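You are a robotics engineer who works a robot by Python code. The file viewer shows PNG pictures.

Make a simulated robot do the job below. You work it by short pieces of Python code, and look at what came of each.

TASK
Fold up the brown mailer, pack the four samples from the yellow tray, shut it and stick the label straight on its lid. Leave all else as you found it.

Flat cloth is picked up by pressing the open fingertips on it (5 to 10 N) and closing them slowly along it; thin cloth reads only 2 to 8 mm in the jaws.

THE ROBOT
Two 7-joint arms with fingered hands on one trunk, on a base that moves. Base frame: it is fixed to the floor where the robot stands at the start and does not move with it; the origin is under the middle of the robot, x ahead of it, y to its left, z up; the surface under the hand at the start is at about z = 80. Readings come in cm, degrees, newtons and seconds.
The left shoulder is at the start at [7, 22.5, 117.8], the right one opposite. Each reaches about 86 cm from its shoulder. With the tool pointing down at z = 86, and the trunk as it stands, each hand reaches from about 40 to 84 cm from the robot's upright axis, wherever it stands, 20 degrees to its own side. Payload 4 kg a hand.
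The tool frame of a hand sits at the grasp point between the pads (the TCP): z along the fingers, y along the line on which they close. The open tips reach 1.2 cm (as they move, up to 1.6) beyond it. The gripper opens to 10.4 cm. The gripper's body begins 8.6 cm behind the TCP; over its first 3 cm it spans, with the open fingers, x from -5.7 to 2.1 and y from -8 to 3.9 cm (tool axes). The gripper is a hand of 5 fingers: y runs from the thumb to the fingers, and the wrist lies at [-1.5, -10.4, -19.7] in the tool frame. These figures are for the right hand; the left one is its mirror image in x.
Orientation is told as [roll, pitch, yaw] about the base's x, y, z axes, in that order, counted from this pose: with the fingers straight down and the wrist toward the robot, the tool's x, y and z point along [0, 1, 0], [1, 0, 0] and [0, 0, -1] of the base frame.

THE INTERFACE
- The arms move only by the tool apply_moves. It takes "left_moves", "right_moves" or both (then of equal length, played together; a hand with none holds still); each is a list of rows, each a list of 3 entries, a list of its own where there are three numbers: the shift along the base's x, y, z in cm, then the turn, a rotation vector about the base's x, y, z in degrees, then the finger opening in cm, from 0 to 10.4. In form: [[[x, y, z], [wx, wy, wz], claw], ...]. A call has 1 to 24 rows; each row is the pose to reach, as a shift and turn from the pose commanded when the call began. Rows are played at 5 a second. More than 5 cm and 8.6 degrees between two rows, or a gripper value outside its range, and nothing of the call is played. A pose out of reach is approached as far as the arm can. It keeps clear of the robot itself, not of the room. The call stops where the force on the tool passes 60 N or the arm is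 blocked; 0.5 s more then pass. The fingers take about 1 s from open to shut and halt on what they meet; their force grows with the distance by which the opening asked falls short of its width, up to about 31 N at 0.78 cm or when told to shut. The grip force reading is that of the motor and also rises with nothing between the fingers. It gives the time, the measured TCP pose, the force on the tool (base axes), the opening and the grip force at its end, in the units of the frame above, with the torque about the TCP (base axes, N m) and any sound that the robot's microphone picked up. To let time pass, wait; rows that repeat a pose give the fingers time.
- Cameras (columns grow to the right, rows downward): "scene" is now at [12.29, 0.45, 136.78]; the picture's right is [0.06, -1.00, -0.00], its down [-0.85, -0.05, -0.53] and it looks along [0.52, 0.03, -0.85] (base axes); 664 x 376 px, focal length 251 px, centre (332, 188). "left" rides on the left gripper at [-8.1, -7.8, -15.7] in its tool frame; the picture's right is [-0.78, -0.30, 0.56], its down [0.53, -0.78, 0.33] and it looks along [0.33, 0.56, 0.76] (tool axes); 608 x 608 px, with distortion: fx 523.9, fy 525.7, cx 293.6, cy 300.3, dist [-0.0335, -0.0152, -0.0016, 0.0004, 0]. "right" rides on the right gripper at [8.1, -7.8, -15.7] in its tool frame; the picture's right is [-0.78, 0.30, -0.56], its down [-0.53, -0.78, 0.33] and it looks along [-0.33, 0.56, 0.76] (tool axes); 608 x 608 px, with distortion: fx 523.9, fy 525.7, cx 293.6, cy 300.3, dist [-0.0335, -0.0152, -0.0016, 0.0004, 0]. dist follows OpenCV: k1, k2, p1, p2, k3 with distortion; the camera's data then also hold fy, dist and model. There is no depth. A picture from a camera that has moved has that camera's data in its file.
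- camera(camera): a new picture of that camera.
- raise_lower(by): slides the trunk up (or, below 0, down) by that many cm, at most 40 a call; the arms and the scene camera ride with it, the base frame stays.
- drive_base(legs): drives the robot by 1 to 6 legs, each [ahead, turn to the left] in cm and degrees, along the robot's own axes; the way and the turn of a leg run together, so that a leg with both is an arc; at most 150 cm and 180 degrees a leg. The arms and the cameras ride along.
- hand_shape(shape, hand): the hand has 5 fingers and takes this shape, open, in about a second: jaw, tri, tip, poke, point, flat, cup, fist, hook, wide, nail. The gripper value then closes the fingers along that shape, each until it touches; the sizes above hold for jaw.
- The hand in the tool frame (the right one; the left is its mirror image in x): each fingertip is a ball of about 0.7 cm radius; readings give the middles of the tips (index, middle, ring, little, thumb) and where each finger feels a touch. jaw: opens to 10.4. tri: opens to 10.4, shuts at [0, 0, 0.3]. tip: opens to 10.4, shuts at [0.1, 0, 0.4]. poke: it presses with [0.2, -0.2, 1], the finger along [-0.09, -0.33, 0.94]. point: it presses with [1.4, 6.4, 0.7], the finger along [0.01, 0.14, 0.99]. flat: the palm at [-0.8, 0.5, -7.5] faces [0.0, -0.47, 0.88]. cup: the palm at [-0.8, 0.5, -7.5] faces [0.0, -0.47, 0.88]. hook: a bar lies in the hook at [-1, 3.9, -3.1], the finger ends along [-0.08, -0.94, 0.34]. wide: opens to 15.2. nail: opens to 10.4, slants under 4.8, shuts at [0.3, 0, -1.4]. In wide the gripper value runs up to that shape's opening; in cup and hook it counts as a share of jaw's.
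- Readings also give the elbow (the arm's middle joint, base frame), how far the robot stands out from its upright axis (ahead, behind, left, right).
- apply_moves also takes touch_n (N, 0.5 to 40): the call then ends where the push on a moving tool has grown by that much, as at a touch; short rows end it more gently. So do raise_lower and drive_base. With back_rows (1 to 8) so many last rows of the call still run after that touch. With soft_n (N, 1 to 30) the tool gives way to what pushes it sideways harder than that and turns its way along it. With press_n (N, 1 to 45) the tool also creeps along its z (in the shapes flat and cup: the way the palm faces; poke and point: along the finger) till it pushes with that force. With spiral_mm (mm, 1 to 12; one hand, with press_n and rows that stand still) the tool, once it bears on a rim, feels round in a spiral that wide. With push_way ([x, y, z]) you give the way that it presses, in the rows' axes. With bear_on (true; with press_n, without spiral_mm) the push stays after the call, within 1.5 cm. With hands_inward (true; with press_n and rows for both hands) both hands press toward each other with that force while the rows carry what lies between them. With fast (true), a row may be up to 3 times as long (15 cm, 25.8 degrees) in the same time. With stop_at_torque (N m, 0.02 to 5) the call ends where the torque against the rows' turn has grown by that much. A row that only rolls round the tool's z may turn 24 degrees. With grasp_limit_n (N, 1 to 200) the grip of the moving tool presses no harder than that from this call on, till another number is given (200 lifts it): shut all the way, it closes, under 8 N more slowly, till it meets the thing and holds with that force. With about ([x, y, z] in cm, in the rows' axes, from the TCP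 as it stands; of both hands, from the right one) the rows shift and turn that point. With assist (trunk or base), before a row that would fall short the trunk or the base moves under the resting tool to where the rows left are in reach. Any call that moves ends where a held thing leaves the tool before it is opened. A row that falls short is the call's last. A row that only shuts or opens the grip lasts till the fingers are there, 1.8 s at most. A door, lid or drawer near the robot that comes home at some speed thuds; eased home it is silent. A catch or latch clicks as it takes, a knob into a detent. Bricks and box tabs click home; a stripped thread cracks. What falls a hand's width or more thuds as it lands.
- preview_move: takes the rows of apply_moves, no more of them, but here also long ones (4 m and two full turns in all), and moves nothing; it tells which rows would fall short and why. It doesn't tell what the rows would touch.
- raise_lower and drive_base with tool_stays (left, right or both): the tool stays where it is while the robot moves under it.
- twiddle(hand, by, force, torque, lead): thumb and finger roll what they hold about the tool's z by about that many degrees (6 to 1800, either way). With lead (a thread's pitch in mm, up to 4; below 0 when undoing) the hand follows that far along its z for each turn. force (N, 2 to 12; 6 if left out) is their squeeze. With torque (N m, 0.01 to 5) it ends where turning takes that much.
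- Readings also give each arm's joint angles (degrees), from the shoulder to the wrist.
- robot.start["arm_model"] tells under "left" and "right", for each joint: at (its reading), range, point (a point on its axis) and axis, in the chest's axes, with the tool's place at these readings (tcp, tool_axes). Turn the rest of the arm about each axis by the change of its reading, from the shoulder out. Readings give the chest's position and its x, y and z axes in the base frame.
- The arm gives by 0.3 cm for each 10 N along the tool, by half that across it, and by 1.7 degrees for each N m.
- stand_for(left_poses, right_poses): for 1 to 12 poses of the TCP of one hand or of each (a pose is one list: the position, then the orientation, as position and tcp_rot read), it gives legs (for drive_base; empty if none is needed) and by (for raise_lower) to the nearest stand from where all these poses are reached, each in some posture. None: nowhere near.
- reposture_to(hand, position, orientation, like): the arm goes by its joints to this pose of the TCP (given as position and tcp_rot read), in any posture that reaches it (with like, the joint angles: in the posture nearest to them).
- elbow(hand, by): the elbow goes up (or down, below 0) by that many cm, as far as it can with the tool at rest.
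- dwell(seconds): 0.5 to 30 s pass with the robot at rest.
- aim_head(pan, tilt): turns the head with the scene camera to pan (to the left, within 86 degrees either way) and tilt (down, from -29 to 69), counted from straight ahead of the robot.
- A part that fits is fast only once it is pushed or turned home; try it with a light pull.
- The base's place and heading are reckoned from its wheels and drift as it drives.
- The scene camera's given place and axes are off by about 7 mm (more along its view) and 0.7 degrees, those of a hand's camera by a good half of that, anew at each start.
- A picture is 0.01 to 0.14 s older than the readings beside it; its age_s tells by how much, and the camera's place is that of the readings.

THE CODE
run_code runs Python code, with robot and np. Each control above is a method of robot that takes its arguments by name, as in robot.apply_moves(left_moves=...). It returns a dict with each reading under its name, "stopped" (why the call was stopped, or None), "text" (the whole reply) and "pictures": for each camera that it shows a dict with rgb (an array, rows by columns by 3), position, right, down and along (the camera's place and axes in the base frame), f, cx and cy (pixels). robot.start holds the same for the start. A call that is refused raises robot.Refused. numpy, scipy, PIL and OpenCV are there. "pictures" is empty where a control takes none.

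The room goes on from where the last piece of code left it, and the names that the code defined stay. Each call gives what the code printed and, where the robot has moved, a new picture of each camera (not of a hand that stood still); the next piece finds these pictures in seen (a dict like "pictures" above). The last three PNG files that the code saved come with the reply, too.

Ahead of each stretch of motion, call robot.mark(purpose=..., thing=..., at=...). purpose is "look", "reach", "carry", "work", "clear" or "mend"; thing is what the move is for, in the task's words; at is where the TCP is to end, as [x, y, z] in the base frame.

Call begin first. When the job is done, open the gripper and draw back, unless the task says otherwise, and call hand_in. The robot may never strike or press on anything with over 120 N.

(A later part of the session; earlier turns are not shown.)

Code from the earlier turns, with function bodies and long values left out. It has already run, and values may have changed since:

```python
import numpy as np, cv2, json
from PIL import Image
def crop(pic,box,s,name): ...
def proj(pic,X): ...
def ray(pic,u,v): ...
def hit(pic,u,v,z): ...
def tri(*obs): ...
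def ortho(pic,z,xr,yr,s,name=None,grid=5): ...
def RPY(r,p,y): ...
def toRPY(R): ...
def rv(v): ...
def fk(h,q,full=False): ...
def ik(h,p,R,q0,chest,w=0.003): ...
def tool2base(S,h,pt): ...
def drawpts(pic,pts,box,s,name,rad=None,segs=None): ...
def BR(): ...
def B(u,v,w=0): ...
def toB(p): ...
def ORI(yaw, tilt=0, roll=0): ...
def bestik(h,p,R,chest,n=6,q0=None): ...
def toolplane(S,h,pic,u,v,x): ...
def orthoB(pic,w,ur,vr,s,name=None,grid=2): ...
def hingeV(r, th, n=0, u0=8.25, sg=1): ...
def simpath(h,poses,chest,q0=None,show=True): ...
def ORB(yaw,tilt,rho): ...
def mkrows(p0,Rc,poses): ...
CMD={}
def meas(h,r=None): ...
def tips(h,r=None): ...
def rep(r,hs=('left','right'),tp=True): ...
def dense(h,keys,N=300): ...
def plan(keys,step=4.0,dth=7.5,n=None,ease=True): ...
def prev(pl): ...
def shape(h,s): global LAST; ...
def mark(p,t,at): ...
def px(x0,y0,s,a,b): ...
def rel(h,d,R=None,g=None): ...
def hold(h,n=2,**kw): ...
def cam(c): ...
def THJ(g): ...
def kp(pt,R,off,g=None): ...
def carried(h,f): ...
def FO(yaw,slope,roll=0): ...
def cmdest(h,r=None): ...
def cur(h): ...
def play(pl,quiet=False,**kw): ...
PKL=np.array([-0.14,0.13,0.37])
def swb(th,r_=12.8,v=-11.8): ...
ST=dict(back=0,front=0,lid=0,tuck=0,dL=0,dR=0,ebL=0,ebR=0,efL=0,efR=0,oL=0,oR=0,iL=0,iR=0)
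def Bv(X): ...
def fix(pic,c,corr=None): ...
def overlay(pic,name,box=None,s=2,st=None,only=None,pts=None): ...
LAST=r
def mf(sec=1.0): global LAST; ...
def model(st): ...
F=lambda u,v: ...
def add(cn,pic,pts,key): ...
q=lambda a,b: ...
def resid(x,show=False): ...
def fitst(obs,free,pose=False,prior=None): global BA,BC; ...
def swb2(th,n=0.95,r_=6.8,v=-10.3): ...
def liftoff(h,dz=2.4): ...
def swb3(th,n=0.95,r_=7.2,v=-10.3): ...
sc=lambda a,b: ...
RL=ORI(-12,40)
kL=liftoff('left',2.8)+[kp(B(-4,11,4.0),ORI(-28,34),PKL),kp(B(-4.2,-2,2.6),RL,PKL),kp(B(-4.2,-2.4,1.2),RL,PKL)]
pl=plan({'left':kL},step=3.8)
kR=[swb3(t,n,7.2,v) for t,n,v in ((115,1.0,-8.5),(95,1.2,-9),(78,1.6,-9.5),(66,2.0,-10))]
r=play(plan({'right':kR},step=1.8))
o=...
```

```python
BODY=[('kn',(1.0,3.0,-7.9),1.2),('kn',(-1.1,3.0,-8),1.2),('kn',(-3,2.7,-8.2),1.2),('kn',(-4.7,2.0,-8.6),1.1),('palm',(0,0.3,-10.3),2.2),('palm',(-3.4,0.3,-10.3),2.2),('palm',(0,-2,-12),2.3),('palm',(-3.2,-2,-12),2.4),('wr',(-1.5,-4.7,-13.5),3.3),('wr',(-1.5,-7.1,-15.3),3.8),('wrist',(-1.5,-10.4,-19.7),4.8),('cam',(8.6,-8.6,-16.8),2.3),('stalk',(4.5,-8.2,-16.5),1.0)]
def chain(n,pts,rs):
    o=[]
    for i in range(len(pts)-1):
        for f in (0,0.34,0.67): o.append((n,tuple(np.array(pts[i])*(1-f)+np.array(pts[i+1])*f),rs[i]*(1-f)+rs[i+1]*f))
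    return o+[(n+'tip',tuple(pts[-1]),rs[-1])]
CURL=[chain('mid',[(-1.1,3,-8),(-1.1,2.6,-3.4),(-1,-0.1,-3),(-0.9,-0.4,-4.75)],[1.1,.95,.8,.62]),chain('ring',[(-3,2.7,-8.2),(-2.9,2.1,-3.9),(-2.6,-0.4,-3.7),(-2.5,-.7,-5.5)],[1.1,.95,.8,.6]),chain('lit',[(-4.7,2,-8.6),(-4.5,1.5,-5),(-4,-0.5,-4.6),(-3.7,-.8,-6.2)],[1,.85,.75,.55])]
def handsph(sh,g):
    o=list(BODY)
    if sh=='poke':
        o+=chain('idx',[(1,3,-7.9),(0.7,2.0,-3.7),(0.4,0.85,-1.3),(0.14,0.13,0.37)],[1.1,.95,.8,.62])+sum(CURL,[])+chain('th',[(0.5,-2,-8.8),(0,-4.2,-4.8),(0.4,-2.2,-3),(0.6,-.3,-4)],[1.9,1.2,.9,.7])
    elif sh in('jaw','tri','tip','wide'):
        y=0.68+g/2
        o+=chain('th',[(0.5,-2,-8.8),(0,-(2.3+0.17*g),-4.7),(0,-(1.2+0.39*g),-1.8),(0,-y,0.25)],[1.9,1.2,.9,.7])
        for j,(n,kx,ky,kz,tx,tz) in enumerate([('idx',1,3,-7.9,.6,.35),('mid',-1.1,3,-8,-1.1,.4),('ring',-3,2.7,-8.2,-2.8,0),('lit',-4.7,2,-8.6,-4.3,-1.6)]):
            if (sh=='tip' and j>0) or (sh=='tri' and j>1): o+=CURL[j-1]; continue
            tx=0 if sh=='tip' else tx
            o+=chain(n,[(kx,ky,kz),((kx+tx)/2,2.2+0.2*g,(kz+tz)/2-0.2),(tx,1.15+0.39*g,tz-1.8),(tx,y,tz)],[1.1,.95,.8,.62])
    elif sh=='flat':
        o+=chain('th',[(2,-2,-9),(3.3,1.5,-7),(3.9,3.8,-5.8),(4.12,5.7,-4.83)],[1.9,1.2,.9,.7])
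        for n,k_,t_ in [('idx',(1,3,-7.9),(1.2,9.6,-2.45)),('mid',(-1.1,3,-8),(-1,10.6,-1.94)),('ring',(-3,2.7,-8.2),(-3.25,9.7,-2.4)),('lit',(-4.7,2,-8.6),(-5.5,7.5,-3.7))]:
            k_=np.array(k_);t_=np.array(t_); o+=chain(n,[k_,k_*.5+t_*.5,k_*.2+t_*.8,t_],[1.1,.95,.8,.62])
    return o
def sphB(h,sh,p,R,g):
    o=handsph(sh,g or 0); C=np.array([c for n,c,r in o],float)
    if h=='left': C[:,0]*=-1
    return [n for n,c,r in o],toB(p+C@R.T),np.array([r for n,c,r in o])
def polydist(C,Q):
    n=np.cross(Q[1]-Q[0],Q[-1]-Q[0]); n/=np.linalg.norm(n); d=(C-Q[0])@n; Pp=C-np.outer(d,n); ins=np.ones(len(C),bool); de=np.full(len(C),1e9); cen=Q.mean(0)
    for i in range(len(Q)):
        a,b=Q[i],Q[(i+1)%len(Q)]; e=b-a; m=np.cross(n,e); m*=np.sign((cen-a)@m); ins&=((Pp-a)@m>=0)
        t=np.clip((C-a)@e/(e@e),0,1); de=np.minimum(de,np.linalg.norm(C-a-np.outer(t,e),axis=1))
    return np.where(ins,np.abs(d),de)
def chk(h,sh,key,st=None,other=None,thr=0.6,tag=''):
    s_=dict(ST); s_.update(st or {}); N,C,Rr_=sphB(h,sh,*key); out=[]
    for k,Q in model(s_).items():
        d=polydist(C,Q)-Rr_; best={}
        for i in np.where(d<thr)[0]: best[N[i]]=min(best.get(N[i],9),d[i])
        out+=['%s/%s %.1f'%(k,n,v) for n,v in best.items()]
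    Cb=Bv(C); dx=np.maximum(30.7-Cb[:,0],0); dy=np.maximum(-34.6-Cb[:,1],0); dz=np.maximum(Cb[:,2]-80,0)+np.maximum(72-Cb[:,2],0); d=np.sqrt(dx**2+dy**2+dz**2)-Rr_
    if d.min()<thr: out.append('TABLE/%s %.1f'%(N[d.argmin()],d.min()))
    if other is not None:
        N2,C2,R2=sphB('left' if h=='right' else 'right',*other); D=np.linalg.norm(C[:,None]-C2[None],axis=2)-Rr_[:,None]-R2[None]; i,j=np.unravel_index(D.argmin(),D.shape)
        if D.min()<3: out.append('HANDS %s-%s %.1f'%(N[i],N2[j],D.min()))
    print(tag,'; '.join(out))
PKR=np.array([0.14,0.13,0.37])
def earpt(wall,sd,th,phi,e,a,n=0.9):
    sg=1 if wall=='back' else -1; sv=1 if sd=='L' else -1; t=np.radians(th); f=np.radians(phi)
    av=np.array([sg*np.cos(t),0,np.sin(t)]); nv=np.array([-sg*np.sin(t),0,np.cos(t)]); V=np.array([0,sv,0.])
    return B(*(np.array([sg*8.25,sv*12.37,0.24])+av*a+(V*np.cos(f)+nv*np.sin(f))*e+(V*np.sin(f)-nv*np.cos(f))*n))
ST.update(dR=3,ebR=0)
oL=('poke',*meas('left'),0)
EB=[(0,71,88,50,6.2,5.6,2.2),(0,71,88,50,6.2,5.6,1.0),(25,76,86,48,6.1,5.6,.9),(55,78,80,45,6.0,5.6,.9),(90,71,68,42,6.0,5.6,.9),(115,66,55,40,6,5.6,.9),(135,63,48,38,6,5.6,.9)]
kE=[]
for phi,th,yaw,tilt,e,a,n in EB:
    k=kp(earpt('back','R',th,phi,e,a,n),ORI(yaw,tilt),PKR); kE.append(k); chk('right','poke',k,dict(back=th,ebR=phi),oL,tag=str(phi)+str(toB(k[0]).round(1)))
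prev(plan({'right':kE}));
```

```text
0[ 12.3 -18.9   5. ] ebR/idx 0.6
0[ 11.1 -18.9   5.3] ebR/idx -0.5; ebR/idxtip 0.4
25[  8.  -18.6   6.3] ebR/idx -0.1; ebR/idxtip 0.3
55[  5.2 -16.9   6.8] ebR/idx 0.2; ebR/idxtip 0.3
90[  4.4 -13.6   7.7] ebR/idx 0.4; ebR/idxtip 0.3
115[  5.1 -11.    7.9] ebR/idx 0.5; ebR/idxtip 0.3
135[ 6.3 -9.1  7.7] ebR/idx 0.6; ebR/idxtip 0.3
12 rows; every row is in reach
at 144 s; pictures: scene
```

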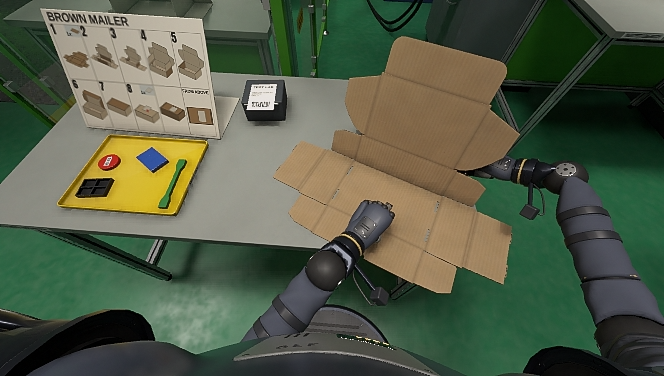

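```python
k0=[(B(17,-20,1.8),ORI(88,28,-4),None),(B(14.5,-25,4.8),ORI(88,36,6),None)]
for k in k0: chk('right','flat',k,tag='out')
mark('reach','brown mailer',k0[-1][0])
play(plan({'right':k0},step=3.5),quiet=True); shape('right','poke')
EB=[(0,71,88,50,12,6.6,5.5,2.2),(0,71,88,50,12,6.2,5.5,1.1),(25,76,86,48,8,6.1,5.5,.9),(55,78,80,45,3,6.0,5.5,.9),(90,72,68,42,0,6.0,5.5,.9),(115,67,55,40,0,6,5.5,.9),(133,64,48,38,0,6,5.5,.9)]
kE=[kp(earpt('back','R',th,phi,e,a,n),ORI(yaw,tilt,ro),PKR) for phi,th,yaw,tilt,ro,e,a,n in EB]
mark('reach','brown mailer',kE[0][0]); play(plan({'right':kE[:1]},step=3),quiet=True)
mark('work','brown mailer',kE[-1][0]); r=play(plan({'right':kE[1:]},step=1.6)); mf(1.5)
ST.update(back=64,ebR=133)
overlay(fix(cam('scene'),'scene'),'a.png',(360,120,520,260),6)
overlay(fix(cam('right'),'right'),'b.png',None,1.5)
```

```text
out 
out 
right poke [[0.2, 0.4, 0.38], [-0.89, -0.25, -4.38], [-2.51, -0.77, -4.99], [-3.83, -0.91, -5.49], [1.18, 0.19, -3.8]] 0.01
t 150.8 stopped: None | chest [-0.09, 0.07, 117.76]
  right tcpB [ 5.99 -9.26  7.69] rot [0.0, -38.4, 24.9] F [-0.2, -0.3, 0.9] T [0.01, -0.02, 0.02] w 0.01 0.1 q [-19.6, 27.8, 5.7, 127.4, 51.2, -33.1, -21.7] elb [-1.09, -38.18, 89.73]
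     tipsB [[6.01, -8.96, 7.51], [4.56, -12.23, 11.08], [5.18, -13.87, 11.57], [5.74, -15.07, 11.98], [3.66, -10.9, 10.72]]
  > left_still pressing with: 15
  > left_touch: [[-0.26, 0.15, 0.7], -, -, -, -]
  > right_touch: [[0.53, 0.47, 1.14], -, -, -, -]
  > right joints allow a turn about the tool's z of: [30.0, -280.0]
['left_mean force: [-2.73, 2.83, 13.87]', 'left_touch: [[-0.21, 0.15, 0.7], -, -, -, -]', 'right_mean force: [-0.47, -0.56, 0.58]', 'right_touch: [[0.51, 0.46, 1.04], -, -, -, -]']
at 152 s; pictures: scene, right, a.png, b.png
```

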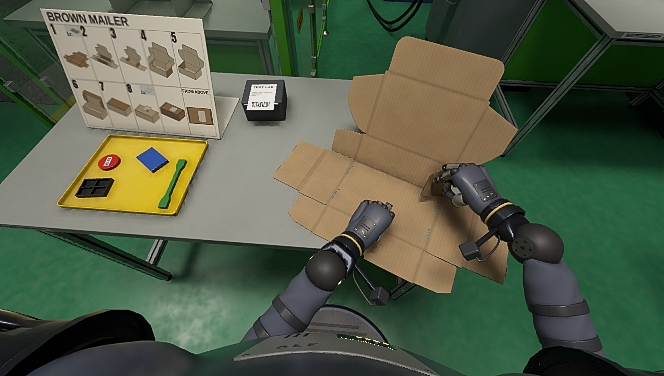

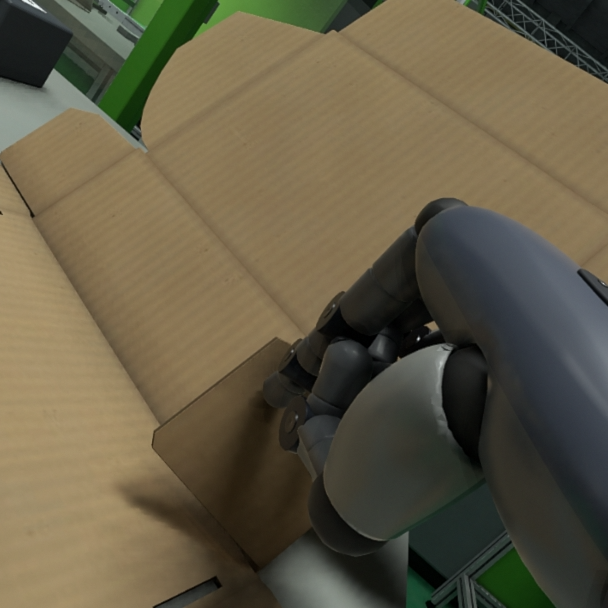

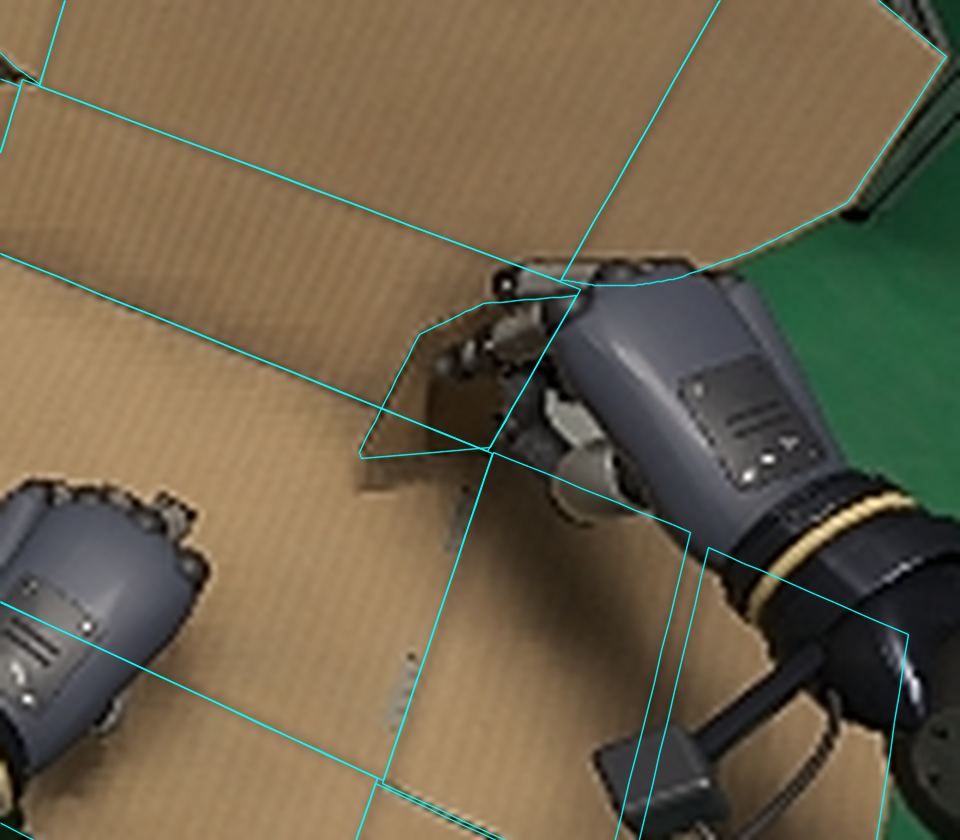

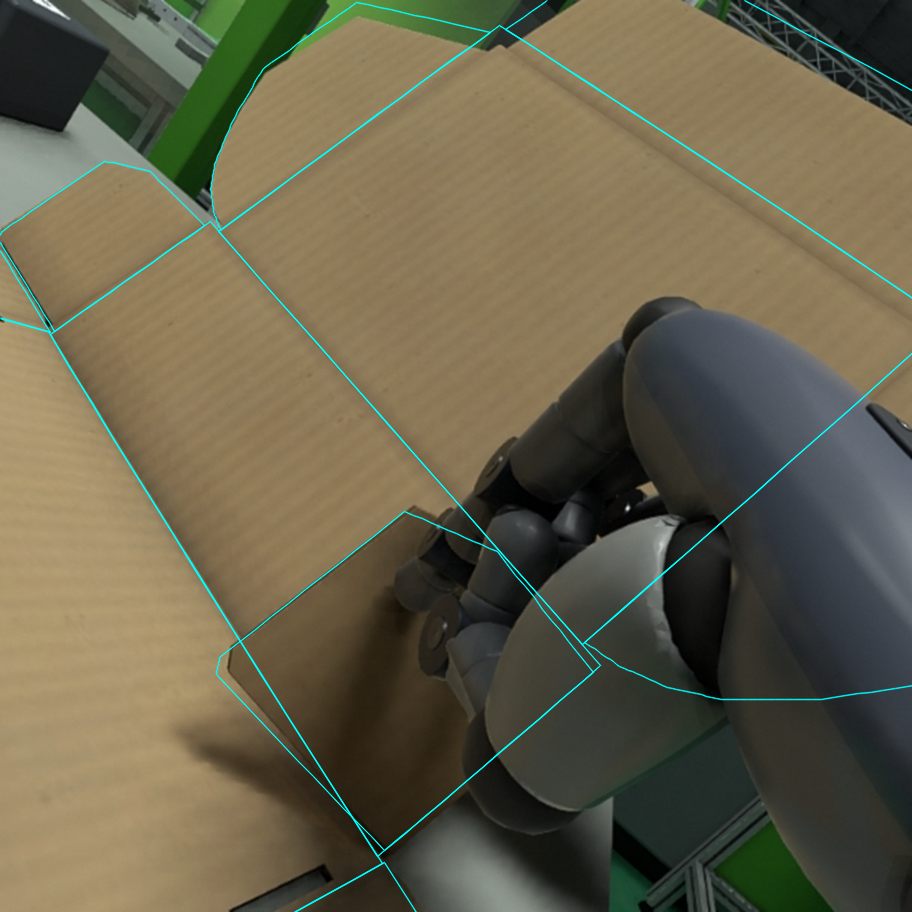

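```python
mf(8)
ST.update(back=71,ebR=72)
RL=ORI(-72,23); kLh=kp(B(3.0,5,0.9),RL,PKL); oL=('poke',kLh[0],kLh[1],0)
def swf(th,n=0.95,r_=6.9,v=-8.8):
    u,w=hingeV(r_,th,n,-8.25,-1); return kp(B(u,v,w+0.14),ORI(np.interp(th,[0,135],[55,62]),np.interp(th,[0,135],[52,44])),THJ(6),6)
kA=[kp(B(-13,-17,13),ORI(52,45),THJ(8),8),kp(B(-20,-13,6),ORI(55,50),THJ(6),6),kp(B(-20.3,-12,-0.5),ORI(55,52),THJ(6),6),kp(B(-18.5,-10.8,-2),ORI(55,52),THJ(6),6),swf(0,2.0)]
for i,k in enumerate(kA): chk('right','jaw',k,None,oL,tag='app%d'%i)
for t in (0,15,40,70,90,115,135): chk('right','jaw',swf(t),dict(front=t),oL,tag=t); chk('left','poke',kLh,dict(front=t),tag='   L')
prev(plan({'right':kA+[swf(t) for t in (20,50,90,135)]})); prev(plan({'left':[rel('left',[0,0,3]),kLh]}));
```

```text
['left_mean force: [-2.58, 2.41, 14.34]', 'left_touch: [[-0.24, 0.1, 0.7], -, -, -, -]', 'right_mean force: [-0.21, -0.34, 0.31]', 'right_touch: [[0.82, -0.5, 0.72], -, -, -, -]']
app0 
app1 
app2 
app3 
app4 front/th -1.0; efR/th 0.3
0 front/th -0.8; front/thtip 0.2
   L base/idx 0.6; base/idxtip 0.0; TABLE/idxtip 0.3
15 front/th -0.7; front/thtip 0.3
   L base/idx 0.6; base/idxtip 0.0; TABLE/idxtip 0.3
40 front/th -0.5; front/thtip 0.2
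   L base/idx 0.6; base/idxtip 0.0; TABLE/idxtip 0.3
70 front/th 0.2; front/thtip 0.3
   L base/idx 0.6; base/idxtip 0.0; TABLE/idxtip 0.3
90 front/th 0.4; front/thtip 0.3
   L base/idx 0.6; base/idxtip 0.0; TABLE/idxtip 0.3
115 front/th 0.6; front/thtip 0.3
   L base/idx 0.6; base/idxtip 0.0; TABLE/idxtip 0.3
135 front/thtip 0.2
   L base/idx 0.6; base/idxtip 0.0; TABLE/idxtip 0.3
17 rows; right hand would fall short: row 4, 5, 6, 7, 8, 9 (row 4: joint 4 at its end (1 is at the shoulder); short by 4.1 cm and 1.0 degrees; another posture of the arm reaches the last pose; with assist the robot looks for a place from which the rows are in reach)
10 rows; every row is in reach
at 160 s; pictures: scene
```

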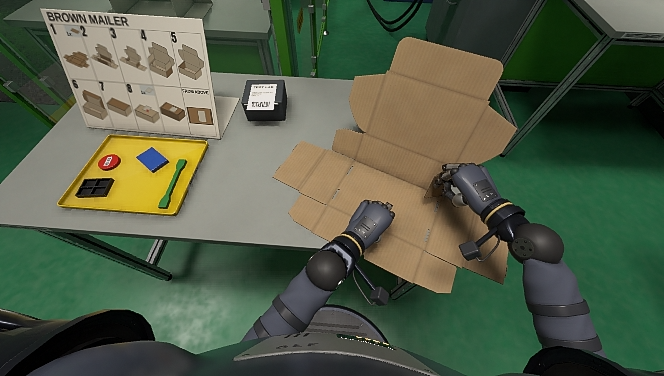

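```python
def sidept(sd,al,psi,d,n=0.95):
    # point off the outer face of the inner wall, d from its top crease; d<0: on the outer wall, -d from the floor crease
    sv=1 if sd=='L' else -1; D=lambda a:np.array([sv*np.cos(np.radians(a)),np.sin(np.radians(a))]); o=np.array([sv*12.6,0.24])
    if d<0: return o+D(al)*(-d)+D(al-90)*n
    return o+D(al)*8.45+D(al+psi/2)*0.8+D(al+psi)*d+D(al+psi-90)*n
def sk(al,psi,d,tilt,g,u=-1.0,yaw=88,n=0.95):
    v,w=sidept('R',al,psi,d,n); return kp(B(u,v,w),ORI(yaw,tilt),THJ(g),g)
SK=[sk(0,0,6.8,55,4,n=2),sk(30,8,6.3,52,4),sk(60,18,6,48,4),sk(88,40,5.6,42,4),sk(90,90,5.5,32,4),sk(90,130,5.5,15,4),sk(90,100,-6.5,25,6),sk(90,180,-4,0,1.2)]
allk=kA+[swf(t) for t in (20,50,90,135)]+SK
for dz in (0,7):
    print(dz); simpath('right',[(p,R) for p,R,g in allk],np.array([0,0,117.8+dz]),np.array(LAST['right_joint angles']))
```

```text
0
[-48.  -0.  35. 143. 108. -55. -76.] err 2.8 8.8 elb [-16. -24.  95.] wr [-21. -35.  18.] cam [-28. -23.  22.]
[ -65.  -19.   21.  142.  106.  -60. -103.] err 0.0 0.0 elb [-21. -13. 103.] wr [-30. -30.  14.] cam [-35. -21.  13.]
[ -59.  -20.   20.  128.  108.  -63. -114.] err 0.0 0.0 elb [-19. -12. 100.] wr [-30. -29.   6.] cam [-36. -20.   6.]
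[ -54.  -19.   19.  125.  106.  -61. -114.] err 0.0 0.0 elb [-17. -12.  98.] wr [-29. -28.   5.] cam [-34. -19.   5.]
[ -48.  -18.   17.  125.  100.  -57. -108.] err 0.0 0.0 elb [-15. -13.  95.] wr [-25. -26.   5.] cam [-30. -17.   5.]
[-50. -17.  16. 133.  95. -56. -99.] err 0.0 0.0 elb [-16. -13.  96.] wr [-25. -26.   9.] cam [-30. -17.   9.]
[-47. -14.  17. 139.  87. -56. -86.] err 0.0 0.0 elb [-15. -15.  94.] wr [-23. -26.  13.] cam [-28. -17.  12.]
[-35.  -9.  19. 141.  77. -59. -69.] err 0.0 0.0 elb [-10. -18.  90.] wr [-18. -26.  16.] cam [-23. -17.  15.]
[-24.  -2.  20. 133.  74. -62. -62.] err 0.0 0.0 elb [ -4. -22.  87.] wr [-12. -26.  15.] cam [-18. -17.  14.]
[ -11.   21.   41.   79.  113. -107.  -94.] err 0.0 0.0 elb [  3. -35.  88.] wr [ -0. -50.   3.] cam [-10. -44.   3.]
[ -12.   21.   44.  101.  117. -100.  -75.] err 0.0 0.0 elb [  2. -36.  88.] wr [ -0. -47.  14.] cam [-10. -42.  14.]
[ -9.  21.  38. 116. 111. -91. -60.] err 0.0 0.0 elb [  4. -36.  88.] wr [ -0. -39.  22.] cam [-10. -34.  21.]
[ -2.  18.  22. 124.  93. -84. -50.] err 0.0 0.0 elb [  8. -33.  87.] wr [ -0. -29.  24.] cam [-10. -24.  23.]
[  0.  18.  11. 124.  79. -83. -47.] err 0.0 0.0 elb [  9. -33.  86.] wr [ -0. -24.  23.] cam [-10. -19.  21.]
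[  4.  21.   2. 123.  64. -88. -41.] err 0.0 0.0 elb [ 11. -34.  87.] wr [  0. -20.  24.] cam [ -9. -16.  20.]
[ -4.  21.  18. 122.  80. -88. -52.] err 0.0 0.0 elb [  7. -35.  87.] wr [ -0. -28.  22.] cam [ -9. -24.  19.]
[  1.  27.   5. 124.  61. -97. -41.] err 0.0 0.0 elb [ 10. -38.  89.] wr [  0. -23.  24.] cam [ -9. -20.  20.]
7
[-55.  -0.  25. 143.  98. -45. -80.] err 0.1 0.2 elb [-19. -23. 104.] wr [-23. -32.  23.] cam [-28. -23.  22.]
[ -60.  -15.   19.  128.  110.  -59. -114.] err 0.0 0.0 elb [-20. -15. 107.] wr [-30. -30.  14.] cam [-35. -21.  13.]
[ -53.  -16.   19.  113.  113.  -63. -124.] err 0.0 0.0 elb [-17. -14. 104.] wr [-30. -29.   6.] cam [-36. -20.   6.]
[ -49.  -15.   18.  110.  112.  -62. -124.] err 0.0 0.0 elb [-16. -14. 102.] wr [-29. -28.   5.] cam [-34. -19.   5.]
[ -44.  -14.   17.  110.  108.  -57. -120.] err 0.0 0.0 elb [-14. -15. 100.] wr [-25. -26.   5.] cam [-30. -17.   5.]
[ -46.  -13.   15.  119.  103.  -55. -112.] err 0.0 0.0 elb [-15. -15. 101.] wr [-25. -26.   9.] cam [-30. -17.   9.]
[ -45.  -10.   14.  126.   96.  -52. -100.] err 0.0 0.0 elb [-15. -17. 101.] wr [-23. -26.  13.] cam [-28. -17.  12.]
[-38.  -5.  15. 128.  87. -52. -84.] err 0.0 0.0 elb [-12. -20.  98.] wr [-18. -26.  16.] cam [-23. -17.  15.]
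[-27.   1.  16. 121.  82. -54. -76.] err 0.0 0.0 elb [ -6. -23.  95.] wr [-12. -26.  15.] cam [-18. -17.  14.]
[  -9.   25.   32.   63.  114. -106. -110.] err 0.0 0.0 elb [  4. -37.  95.] wr [ -0. -50.   3.] cam [-10. -44.   3.]
[-15.  23.  36.  90. 117. -98. -89.] err 0.0 0.0 elb [  1. -37.  96.] wr [ -0. -47.  14.] cam [-10. -42.  14.]
[-14.  22.  32. 108. 111. -88. -74.] err 0.0 0.0 elb [  1. -36.  95.] wr [ -0. -39.  22.] cam [-10. -34.  21.]
[ -8.  18.  19. 117.  94. -79. -64.] err 0.0 0.0 elb [  4. -33.  94.] wr [ -0. -29.  24.] cam [-10. -24.  23.]
[ -6.  17.   9. 116.  79. -77. -60.] err 0.0 0.0 elb [  6. -32.  93.] wr [ -0. -24.  23.] cam [-10. -19.  21.]
[ -2.  19.   1. 116.  62. -80. -52.] err 0.0 0.0 elb [  8. -33.  94.] wr [  0. -20.  24.] cam [ -9. -16.  20.]
[ -9.  20.  15. 114.  79. -82. -64.] err 0.0 0.0 elb [  4. -34.  94.] wr [ -0. -28.  22.] cam [ -9. -24.  19.]
[ -4.  24.   3. 117.  56. -89. -51.] err 0.0 0.0 elb [  7. -36.  95.] wr [  0. -23.  24.] cam [ -9. -20.  20.]
at 160 s; pictures: none, as the robot has not moved
```

```python
kX=[kp(B(3.2,-11.5,8.2),ORI(52,42),PKR),kp(B(-1.5,-15,8.0),ORI(54,48),PKR)]
for k in kX: chk('right','poke',k,dict(ebR=72),tag='x')
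chk('right','jaw',(kX[-1][0],kX[-1][1],10.4),dict(ebR=72),oL,tag='open')
kA=[kp(B(-14,-13,2.8),ORI(54,56),THJ(7),7),kp(B(-18.6,-10.8,1.6),ORI(52,57),THJ(6),6),kp(B(-18.8,-10.8,-1.2),ORI(52,56),THJ(6),6),kp(B(-17.6,-10.2,-2.1),ORI(54,55),THJ(6),6),swf(0,2.0)]
for i,k in enumerate(kA): chk('right','jaw',k,None,oL,tag='app%d'%i)
prev(plan({'right':kX+kA+[swf(t) for t in (20,50,90,135)]}));
```

```text
x 
x 
open 
app0 
app1 
app2 
app3 
app4 front/th -1.0; efR/th 0.3
15 rows; every row is in reach
at 160 s; pictures: scene
```

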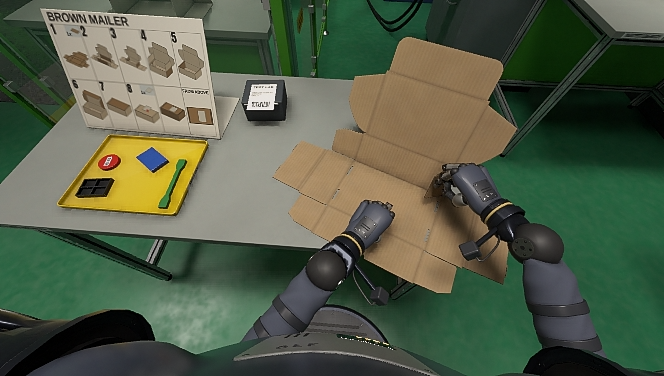

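```python
mark('clear','brown mailer',kX[-1][0])
play(plan({'right':kX},step=2.5),quiet=True); shape('right','jaw')
RL=ORI(-72,23)
kL=liftoff('left',2.4)+[kp(B(0,3,3.4),ORI(-42,31),PKL),kp(B(3,6,2.4),RL,PKL),kp(B(3,6,1.35),RL,PKL)]
pl=plan({'left':kL,'right':kA[:4]},step=3.0); prev(pl)
mark('reach','brown mailer',kA[3][0]); play(pl,quiet=True)
mark('work','brown mailer',cur('left')[0])
r=hold('left',4,press_n=16,bear_on=True,push_way=[0,0,-1],quiet=True); rep(r)
overlay(fix(cam('scene'),'scene'),'a.png',(260,20,540,300),3.5)
```

```text
right jaw [[0.45, 5.33, 0.38], [-1.07, 5.53, 0.44], [-2.83, 5.46, 0.05], [-4.26, 4.75, -1.52], [0.04, -5.59, 0.31]] 9.65
11 rows; every row is in reach
t 167.5 stopped: None | chest [-0.21, 0.1, 117.9]
  left tcpB [2.72 6.42 1.1 ] rot [0.6, -22.7, -95.4] F [-2.1, 1.8, 14.7] T [-0.14, 0.09, -0.05] w 0.0 0.1 q [48.8, 20.3, -65.1, 76.3, 103.9, -52.5, -67.4] elb [31.23, 32.23, 97.63]
     tipsB [[2.56, 6.18, 0.92], [2.91, 8.72, 5.23], [4.16, 9.85, 6.0], [5.15, 10.46, 6.49], [1.53, 7.97, 4.69]]
  right tcpB [-16.75  -8.67   1.25] rot [0.4, -55.3, 30.4] F [0.5, 0.4, 0.1] T [0.0, 0.04, 0.0] w 6.01 0.2 q [-57.1, 2.1, 4.4, 122.8, 129.7, -41.7, -130.8] elb [-19.65, -24.08, 98.18]
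     tipsB [[-15.88, -6.36, 4.11], [-14.38, -7.34, 4.16], [-13.16, -8.58, 4.43], [-12.63, -10.28, 4.84], [-17.93, -10.24, -2.1]]
  > left_mean force: [-1.36, 1.59, 11.58]
  > left_still pressing with: 16
  > left_touch: [[-0.43, 0.42, 1.13], -, -, -, -]
  > right_mean force: [-0.23, 0.0, 0.21]
  > left joints allow a turn about the tool's z of: [120.0, -30.0]
at 168 s; pictures: scene, right, left, a.png
```

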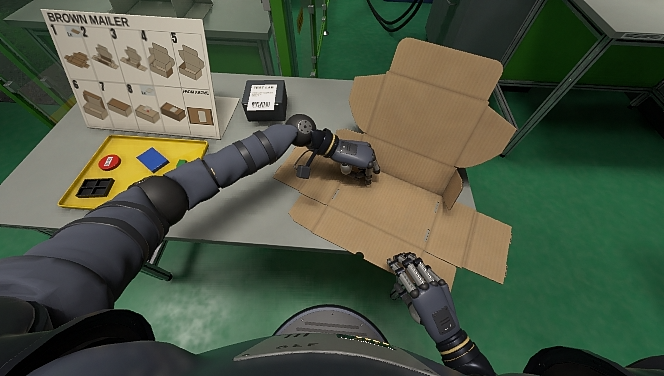

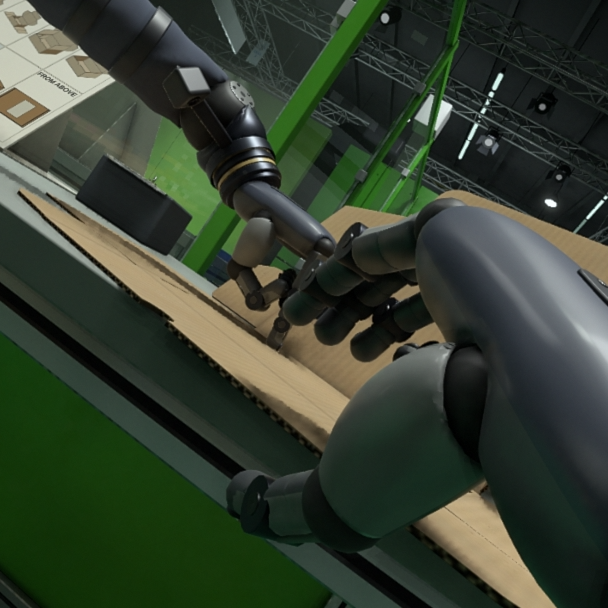

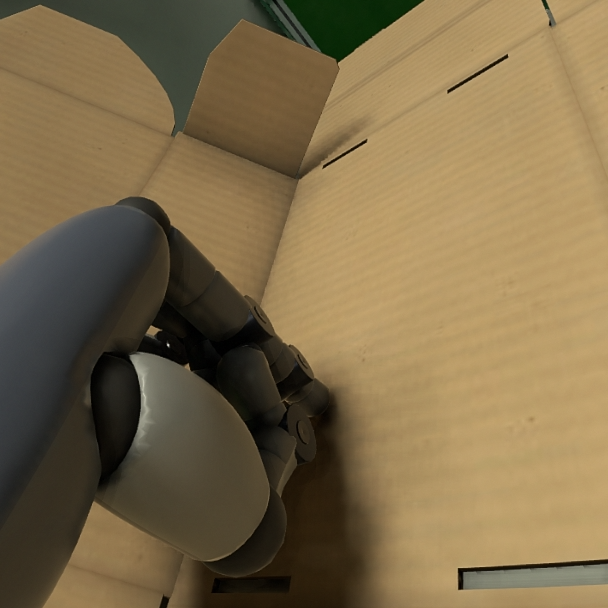

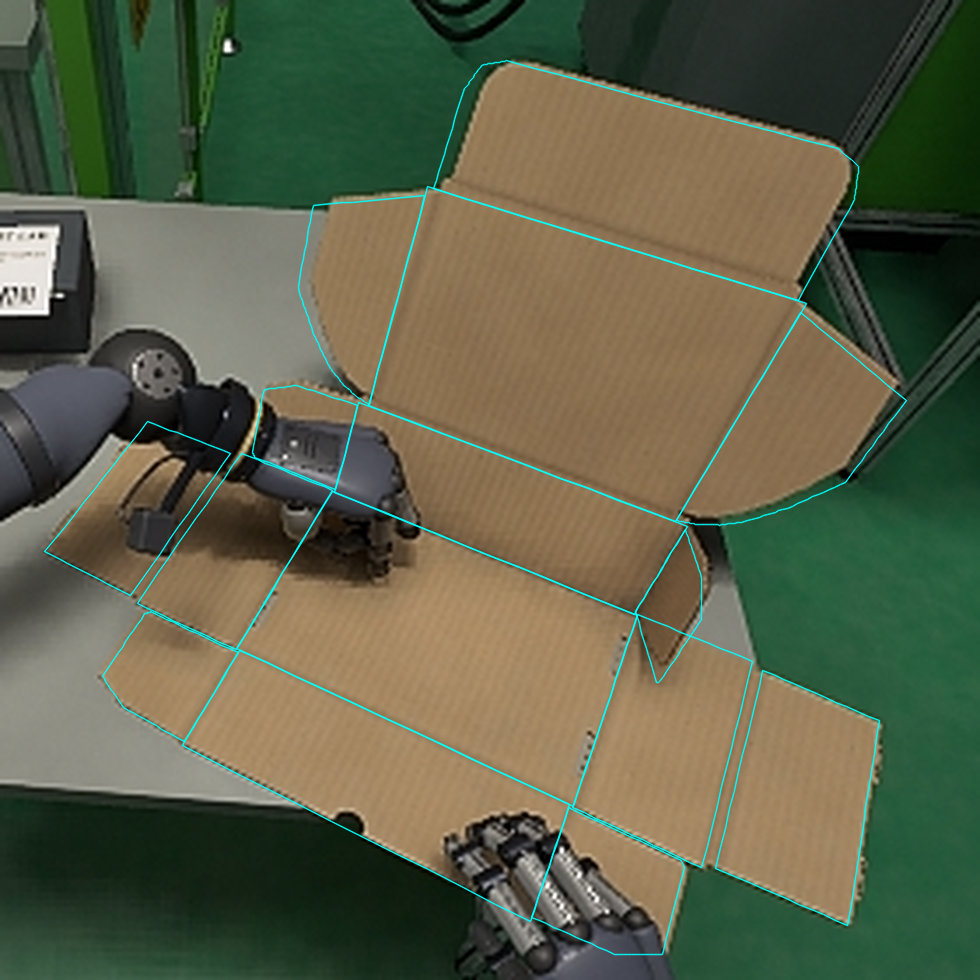

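```python
o=[('left',seen['left'],X,uv) for X,uv in [(('ebR',3),(243,20)),(('ebR',4),(337,60)),(('ebR',1),(184,132)),(('dR',6),(41,6)),(F(2.7,-12),(367,141)),(F(-6.05,-12),(508,56)),(F(-2.7,11.8),(459,568)),(('dR',0),(174,135))]]
fitst(o,['back','lid','ebR'],True)
kR=[swf(0,2.0),swf(6,1.3)]+[swf(t) for t in (20,40,65,90,110,124)]
mark('work','brown mailer',swf(135)[0])
r=play(plan({'right':kR},step=1.7,ease=False),quiet=True); print(r['right_ft_force'],r['stopped'])
r=play(plan({'right':[swf(132),swf(140)]},step=0.5,ease=False),touch_n=2.5)
ST.update(front=134)
overlay(fix(cam('left'),'left'),'b.png',None,1.5)
```

```text
{'back': np.float64(59.7), 'lid': np.float64(0.2), 'ebR': np.float64(78.1)} [ 45.26 -11.57  80.  ] -24.01 res 1.3 0.66
[-4.1, 0.7, 0.5] None
t 171.8 stopped: stopped in row 4 (right hand): the force on the tool changed by as much as was asked; the commanded pose now lies on the row's line, as far along as the tool got | chest [-0.14, 0.0, 117.83]
  right tcpB [-3.18 -6.57  8.68] rot [0.5, -44.2, 37.5] F [-3.2, 2.1, 3.7] T [0.01, 0.09, -0.06] w 6.1 0.0 q [-25.8, 60.2, -15.7, 133.3, 133.0, 6.6, -91.6] elb [1.36, -51.19, 101.97]
     tipsB [[-2.39, -3.72, 11.03], [-0.76, -4.48, 11.06], [0.63, -5.5, 11.37], [1.48, -6.9, 12.03], [-4.26, -8.92, 5.82]]
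  > left_still pressing with: 16
  > left_touch: [[-0.56, 0.52, 1.08], -, -, -, -]
  > right_touch: [-, -, -, -, [-0.76, -4.17, 1.1]]
  > right joints allow a turn about the tool's z of: [60.0, -230.0]
  > stopped in row 4 (right hand): the force on the tool changed by as much as was asked; the commanded pose now lies on the row's line, as far along as the tool got
at 172 s; pictures: scene, right, b.png
```

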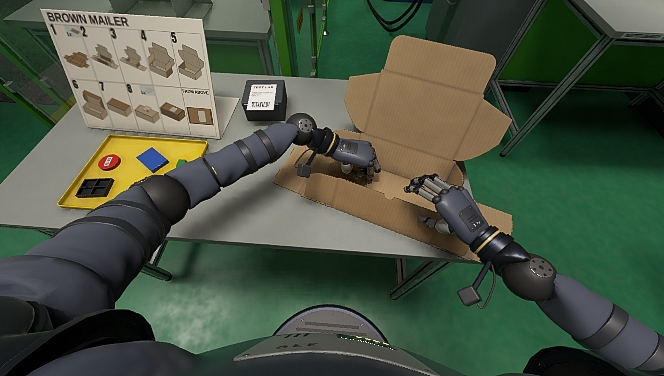

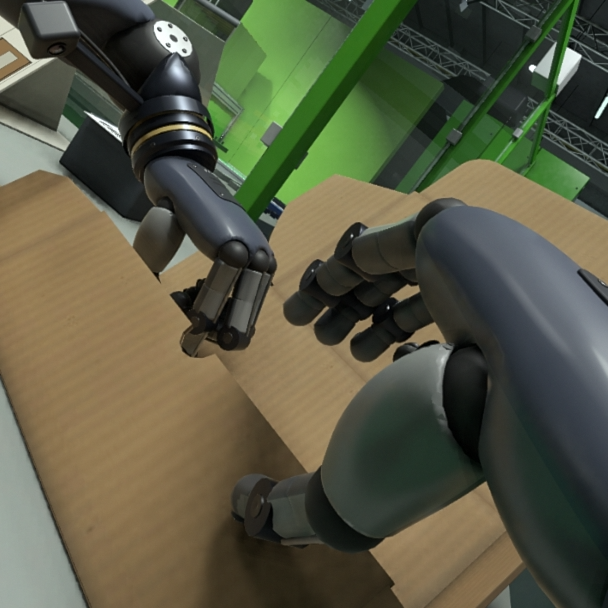

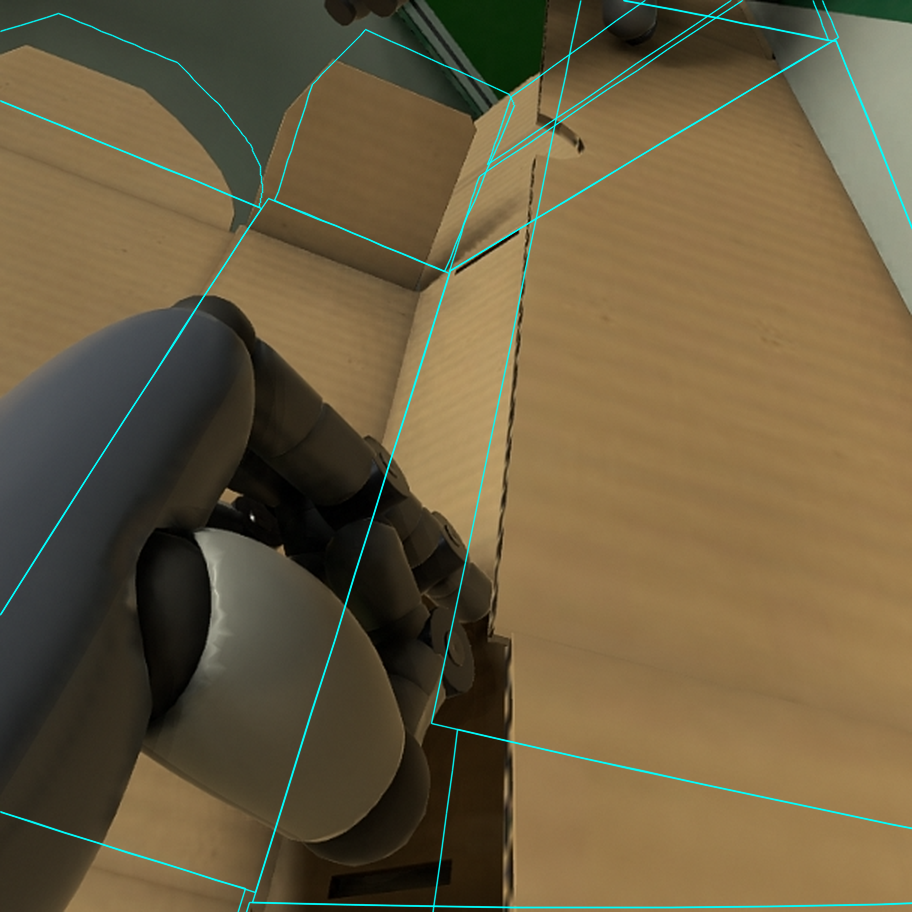

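```python
pl_=cam('left'); q15=lambda a,b:px(0,0,1.5,a,b)
o=[('left',pl_,X,q15(*uv)) for X,uv in [(('ebR',3),(339,62)),(('ebR',4),(472,115)),(('ebR',0),(420,289)),(('dR',6),(25,46)),(('dR',0),(234,231)),(('front',1),(493,636)),(F(6.05,-12),(456,273))]]
o+=[('scene',seen['scene'],X,uv) for X,uv in [(('dR',6),(512,113)),(('dL',6),(350,76)),(('iL',2),(273,178)),(('iR',1),(512,215))]]
o+=[('right',seen['right'],('front',2),(390,584))]
fitst(o,['back','lid','ebR','front'],True)
overlay(fix(pl_,'left'),'b.png',None,1.5); overlay(fix(seen['right'],'right'),'c.png',None,1.5); rep(LAST,('right',))
```

```text
{'back': np.float64(59.6), 'lid': np.float64(1.1), 'ebR': np.float64(57.6), 'front': np.float64(128.5)} [ 45.6  -12.18  80.  ] -19.09 res 7.6 1.81
t 171.8 stopped: stopped in row 4 (right hand): the force on the tool changed by as much as was asked; the commanded pose now lies on the row's line, as far along as the tool got | chest [-0.14, 0.0, 117.83]
  right tcpB [-4.25 -5.81  8.68] rot [0.5, -44.2, 37.5] F [-3.2, 2.1, 3.7] T [0.01, 0.09, -0.06] w 6.1 0.0 q [-25.8, 60.2, -15.7, 133.3, 133.0, 6.6, -91.6] elb [1.36, -51.19, 101.97]
     tipsB [[-3.22, -3.04, 11.03], [-1.67, -3.94, 11.06], [-0.36, -5.07, 11.37], [0.36, -6.54, 12.03], [-5.53, -8.06, 5.82]]
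  > left_still pressing with: 16
  > left_touch: [[-0.56, 0.52, 1.08], -, -, -, -]
  > right_touch: [-, -, -, -, [-0.76, -4.17, 1.1]]
  > right joints allow a turn about the tool's z of: [60.0, -230.0]
  > stopped in row 4 (right hand): the force on the tool changed by as much as was asked; the commanded pose now lies on the row's line, as far along as the tool got
at 172 s; pictures: b.png, c.png
```

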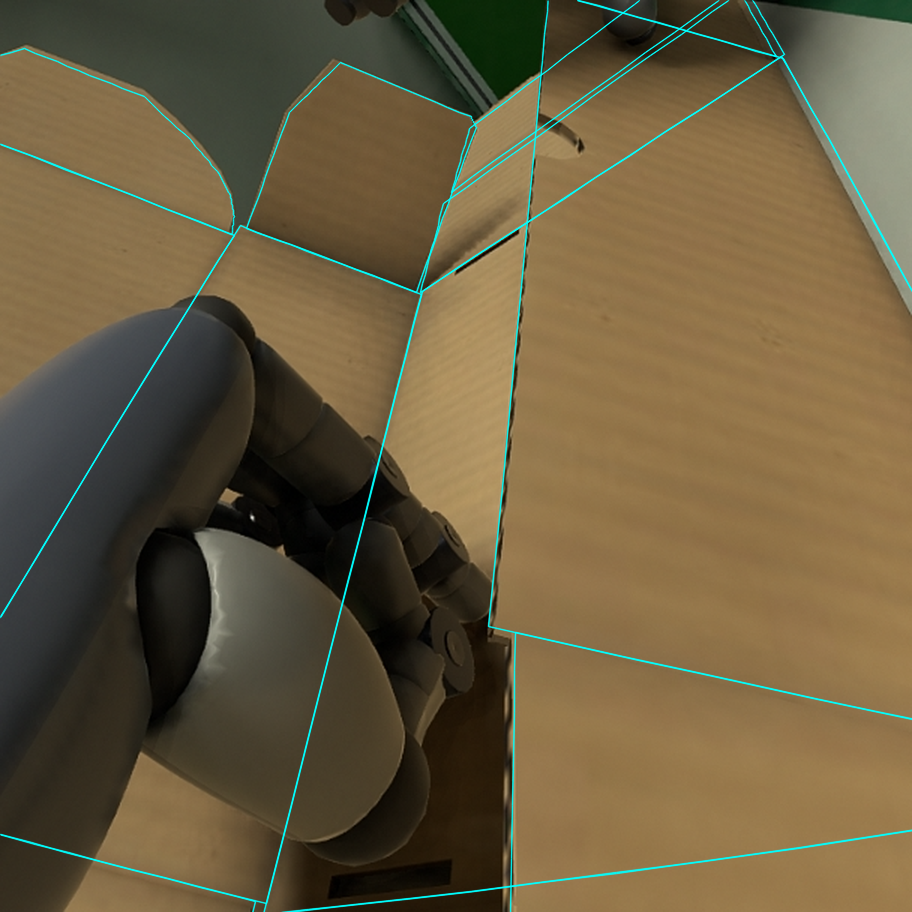

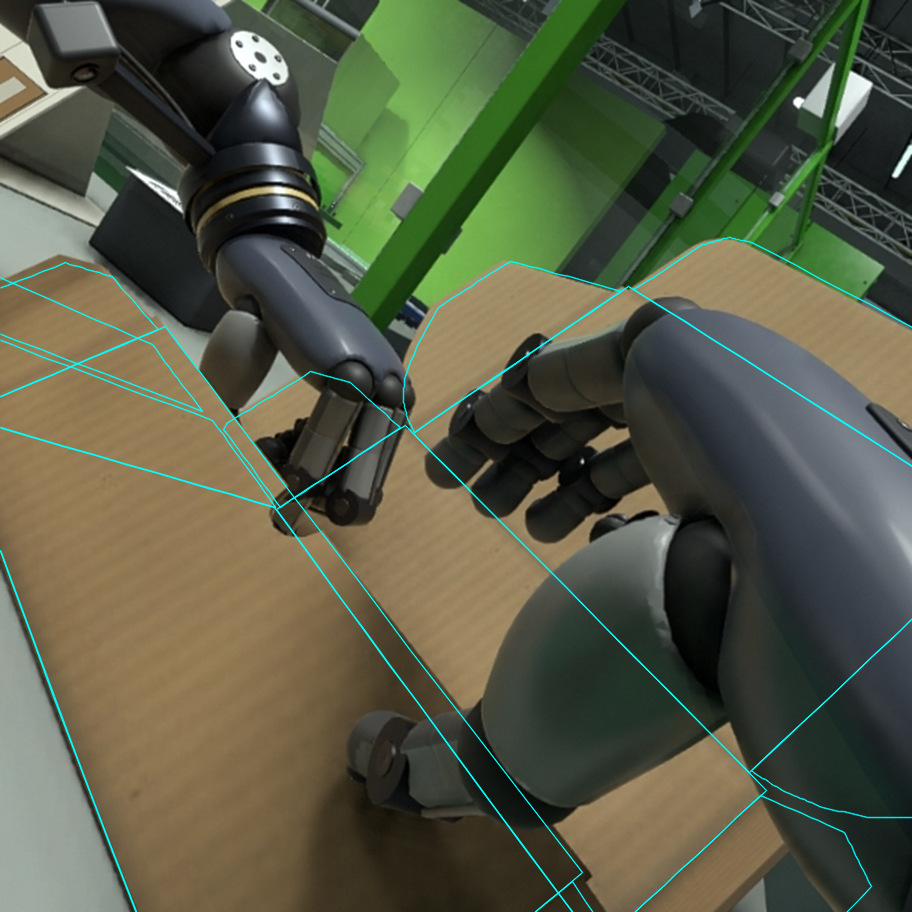

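```python
CMD.pop('right',None)
mark('work','brown mailer',swf(137,0.95,6.9,-8)[0])
r=play(plan({'right':[rel('right',[0.55,0,-0.85])]},step=0.25,ease=False),touch_n=2.5)
mf(20)
pa=cam('left')
CMD.pop('right',None)
kR=[swf(t,n,6.9,-8.3) for t,n in ((118,1.0),(100,1.1),(80,1.4),(62,1.8))]
mark('clear','brown mailer',kR[-1][0])
r=play(plan({'right':kR},step=1.8)); mf(0.6)
pb=cam('left'); mf(15); pc=cam('left')
Image.fromarray(np.hstack([pa['rgb'],pb['rgb'],pc['rgb']])).save('a.png')
```

```text
t 173.3 stopped: None | chest [-0.14, -0.05, 117.82]
  right tcpB [-3.61 -6.07  7.86] rot [-0.1, -43.7, 37.9] F [-1.1, 0.2, 3.7] T [-0.03, 0.09, -0.05] w 5.96 0.1 q [-24.5, 59.7, -16.4, 131.6, 132.5, 5.7, -91.5] elb [1.75, -50.77, 101.7]
     tipsB [[-2.58, -3.27, 10.18], [-1.03, -4.17, 10.22], [0.28, -5.29, 10.55], [0.99, -6.76, 11.22], [-4.97, -8.29, 5.11]]
  > left_still pressing with: 16
  > left_touch: [[-0.44, 0.42, 1.16], -, -, -, -]
  > right_touch: [-, -, -, -, [-0.58, -4.1, 1.1]]
  > right joints allow a turn about the tool's z of: [80.0, -250.0]
['left_mean force: [1.82, -0.97, 15.92]', 'left_touch: [[-0.45, 0.52, 0.96], -, -, -, -]', 'right_mean force: [-1.65, 0.19, 2.91]', 'right_touch: [-, -, -, -, [-0.66, -4.14, 1.13]]']
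t 195.6 stopped: None | chest [-0.22, 0.22, 117.72]
  right tcpB [-11.76  -6.65   8.17] rot [-0.4, -48.4, 39.5] F [-0.3, -0.4, 0.3] T [0.0, -0.01, 0.0] w 5.96 0.0 q [-47.6, 38.5, -1.0, 137.4, 124.0, -11.2, -101.1] elb [-10.69, -42.82, 99.39]
     tipsB [[-10.91, -3.99, 10.72], [-9.34, -4.86, 10.77], [-8.02, -5.98, 11.09], [-7.33, -7.52, 11.62], [-13.05, -8.67, 5.1]]
  > left_still pressing with: 16
  > left_touch: [[-0.39, 0.56, 0.98], -, -, -, -]
  > right joints allow a turn about the tool's z of: [40.0, -140.0]
['left_mean force: [0.12, 4.15, 15.71]', 'left_touch: [[-0.37, 0.64, 1.0], -, -, -, -]', 'right_mean force: [0.26, -0.23, 0.15]']
['left_mean force: [0.14, 4.02, 15.98]', 'left_touch: [[-0.44, 0.58, 1.02], -, -, -, -]', 'right_mean force: [0.03, 0.07, -0.01]']
at 211 s; pictures: scene, right, a.png
```

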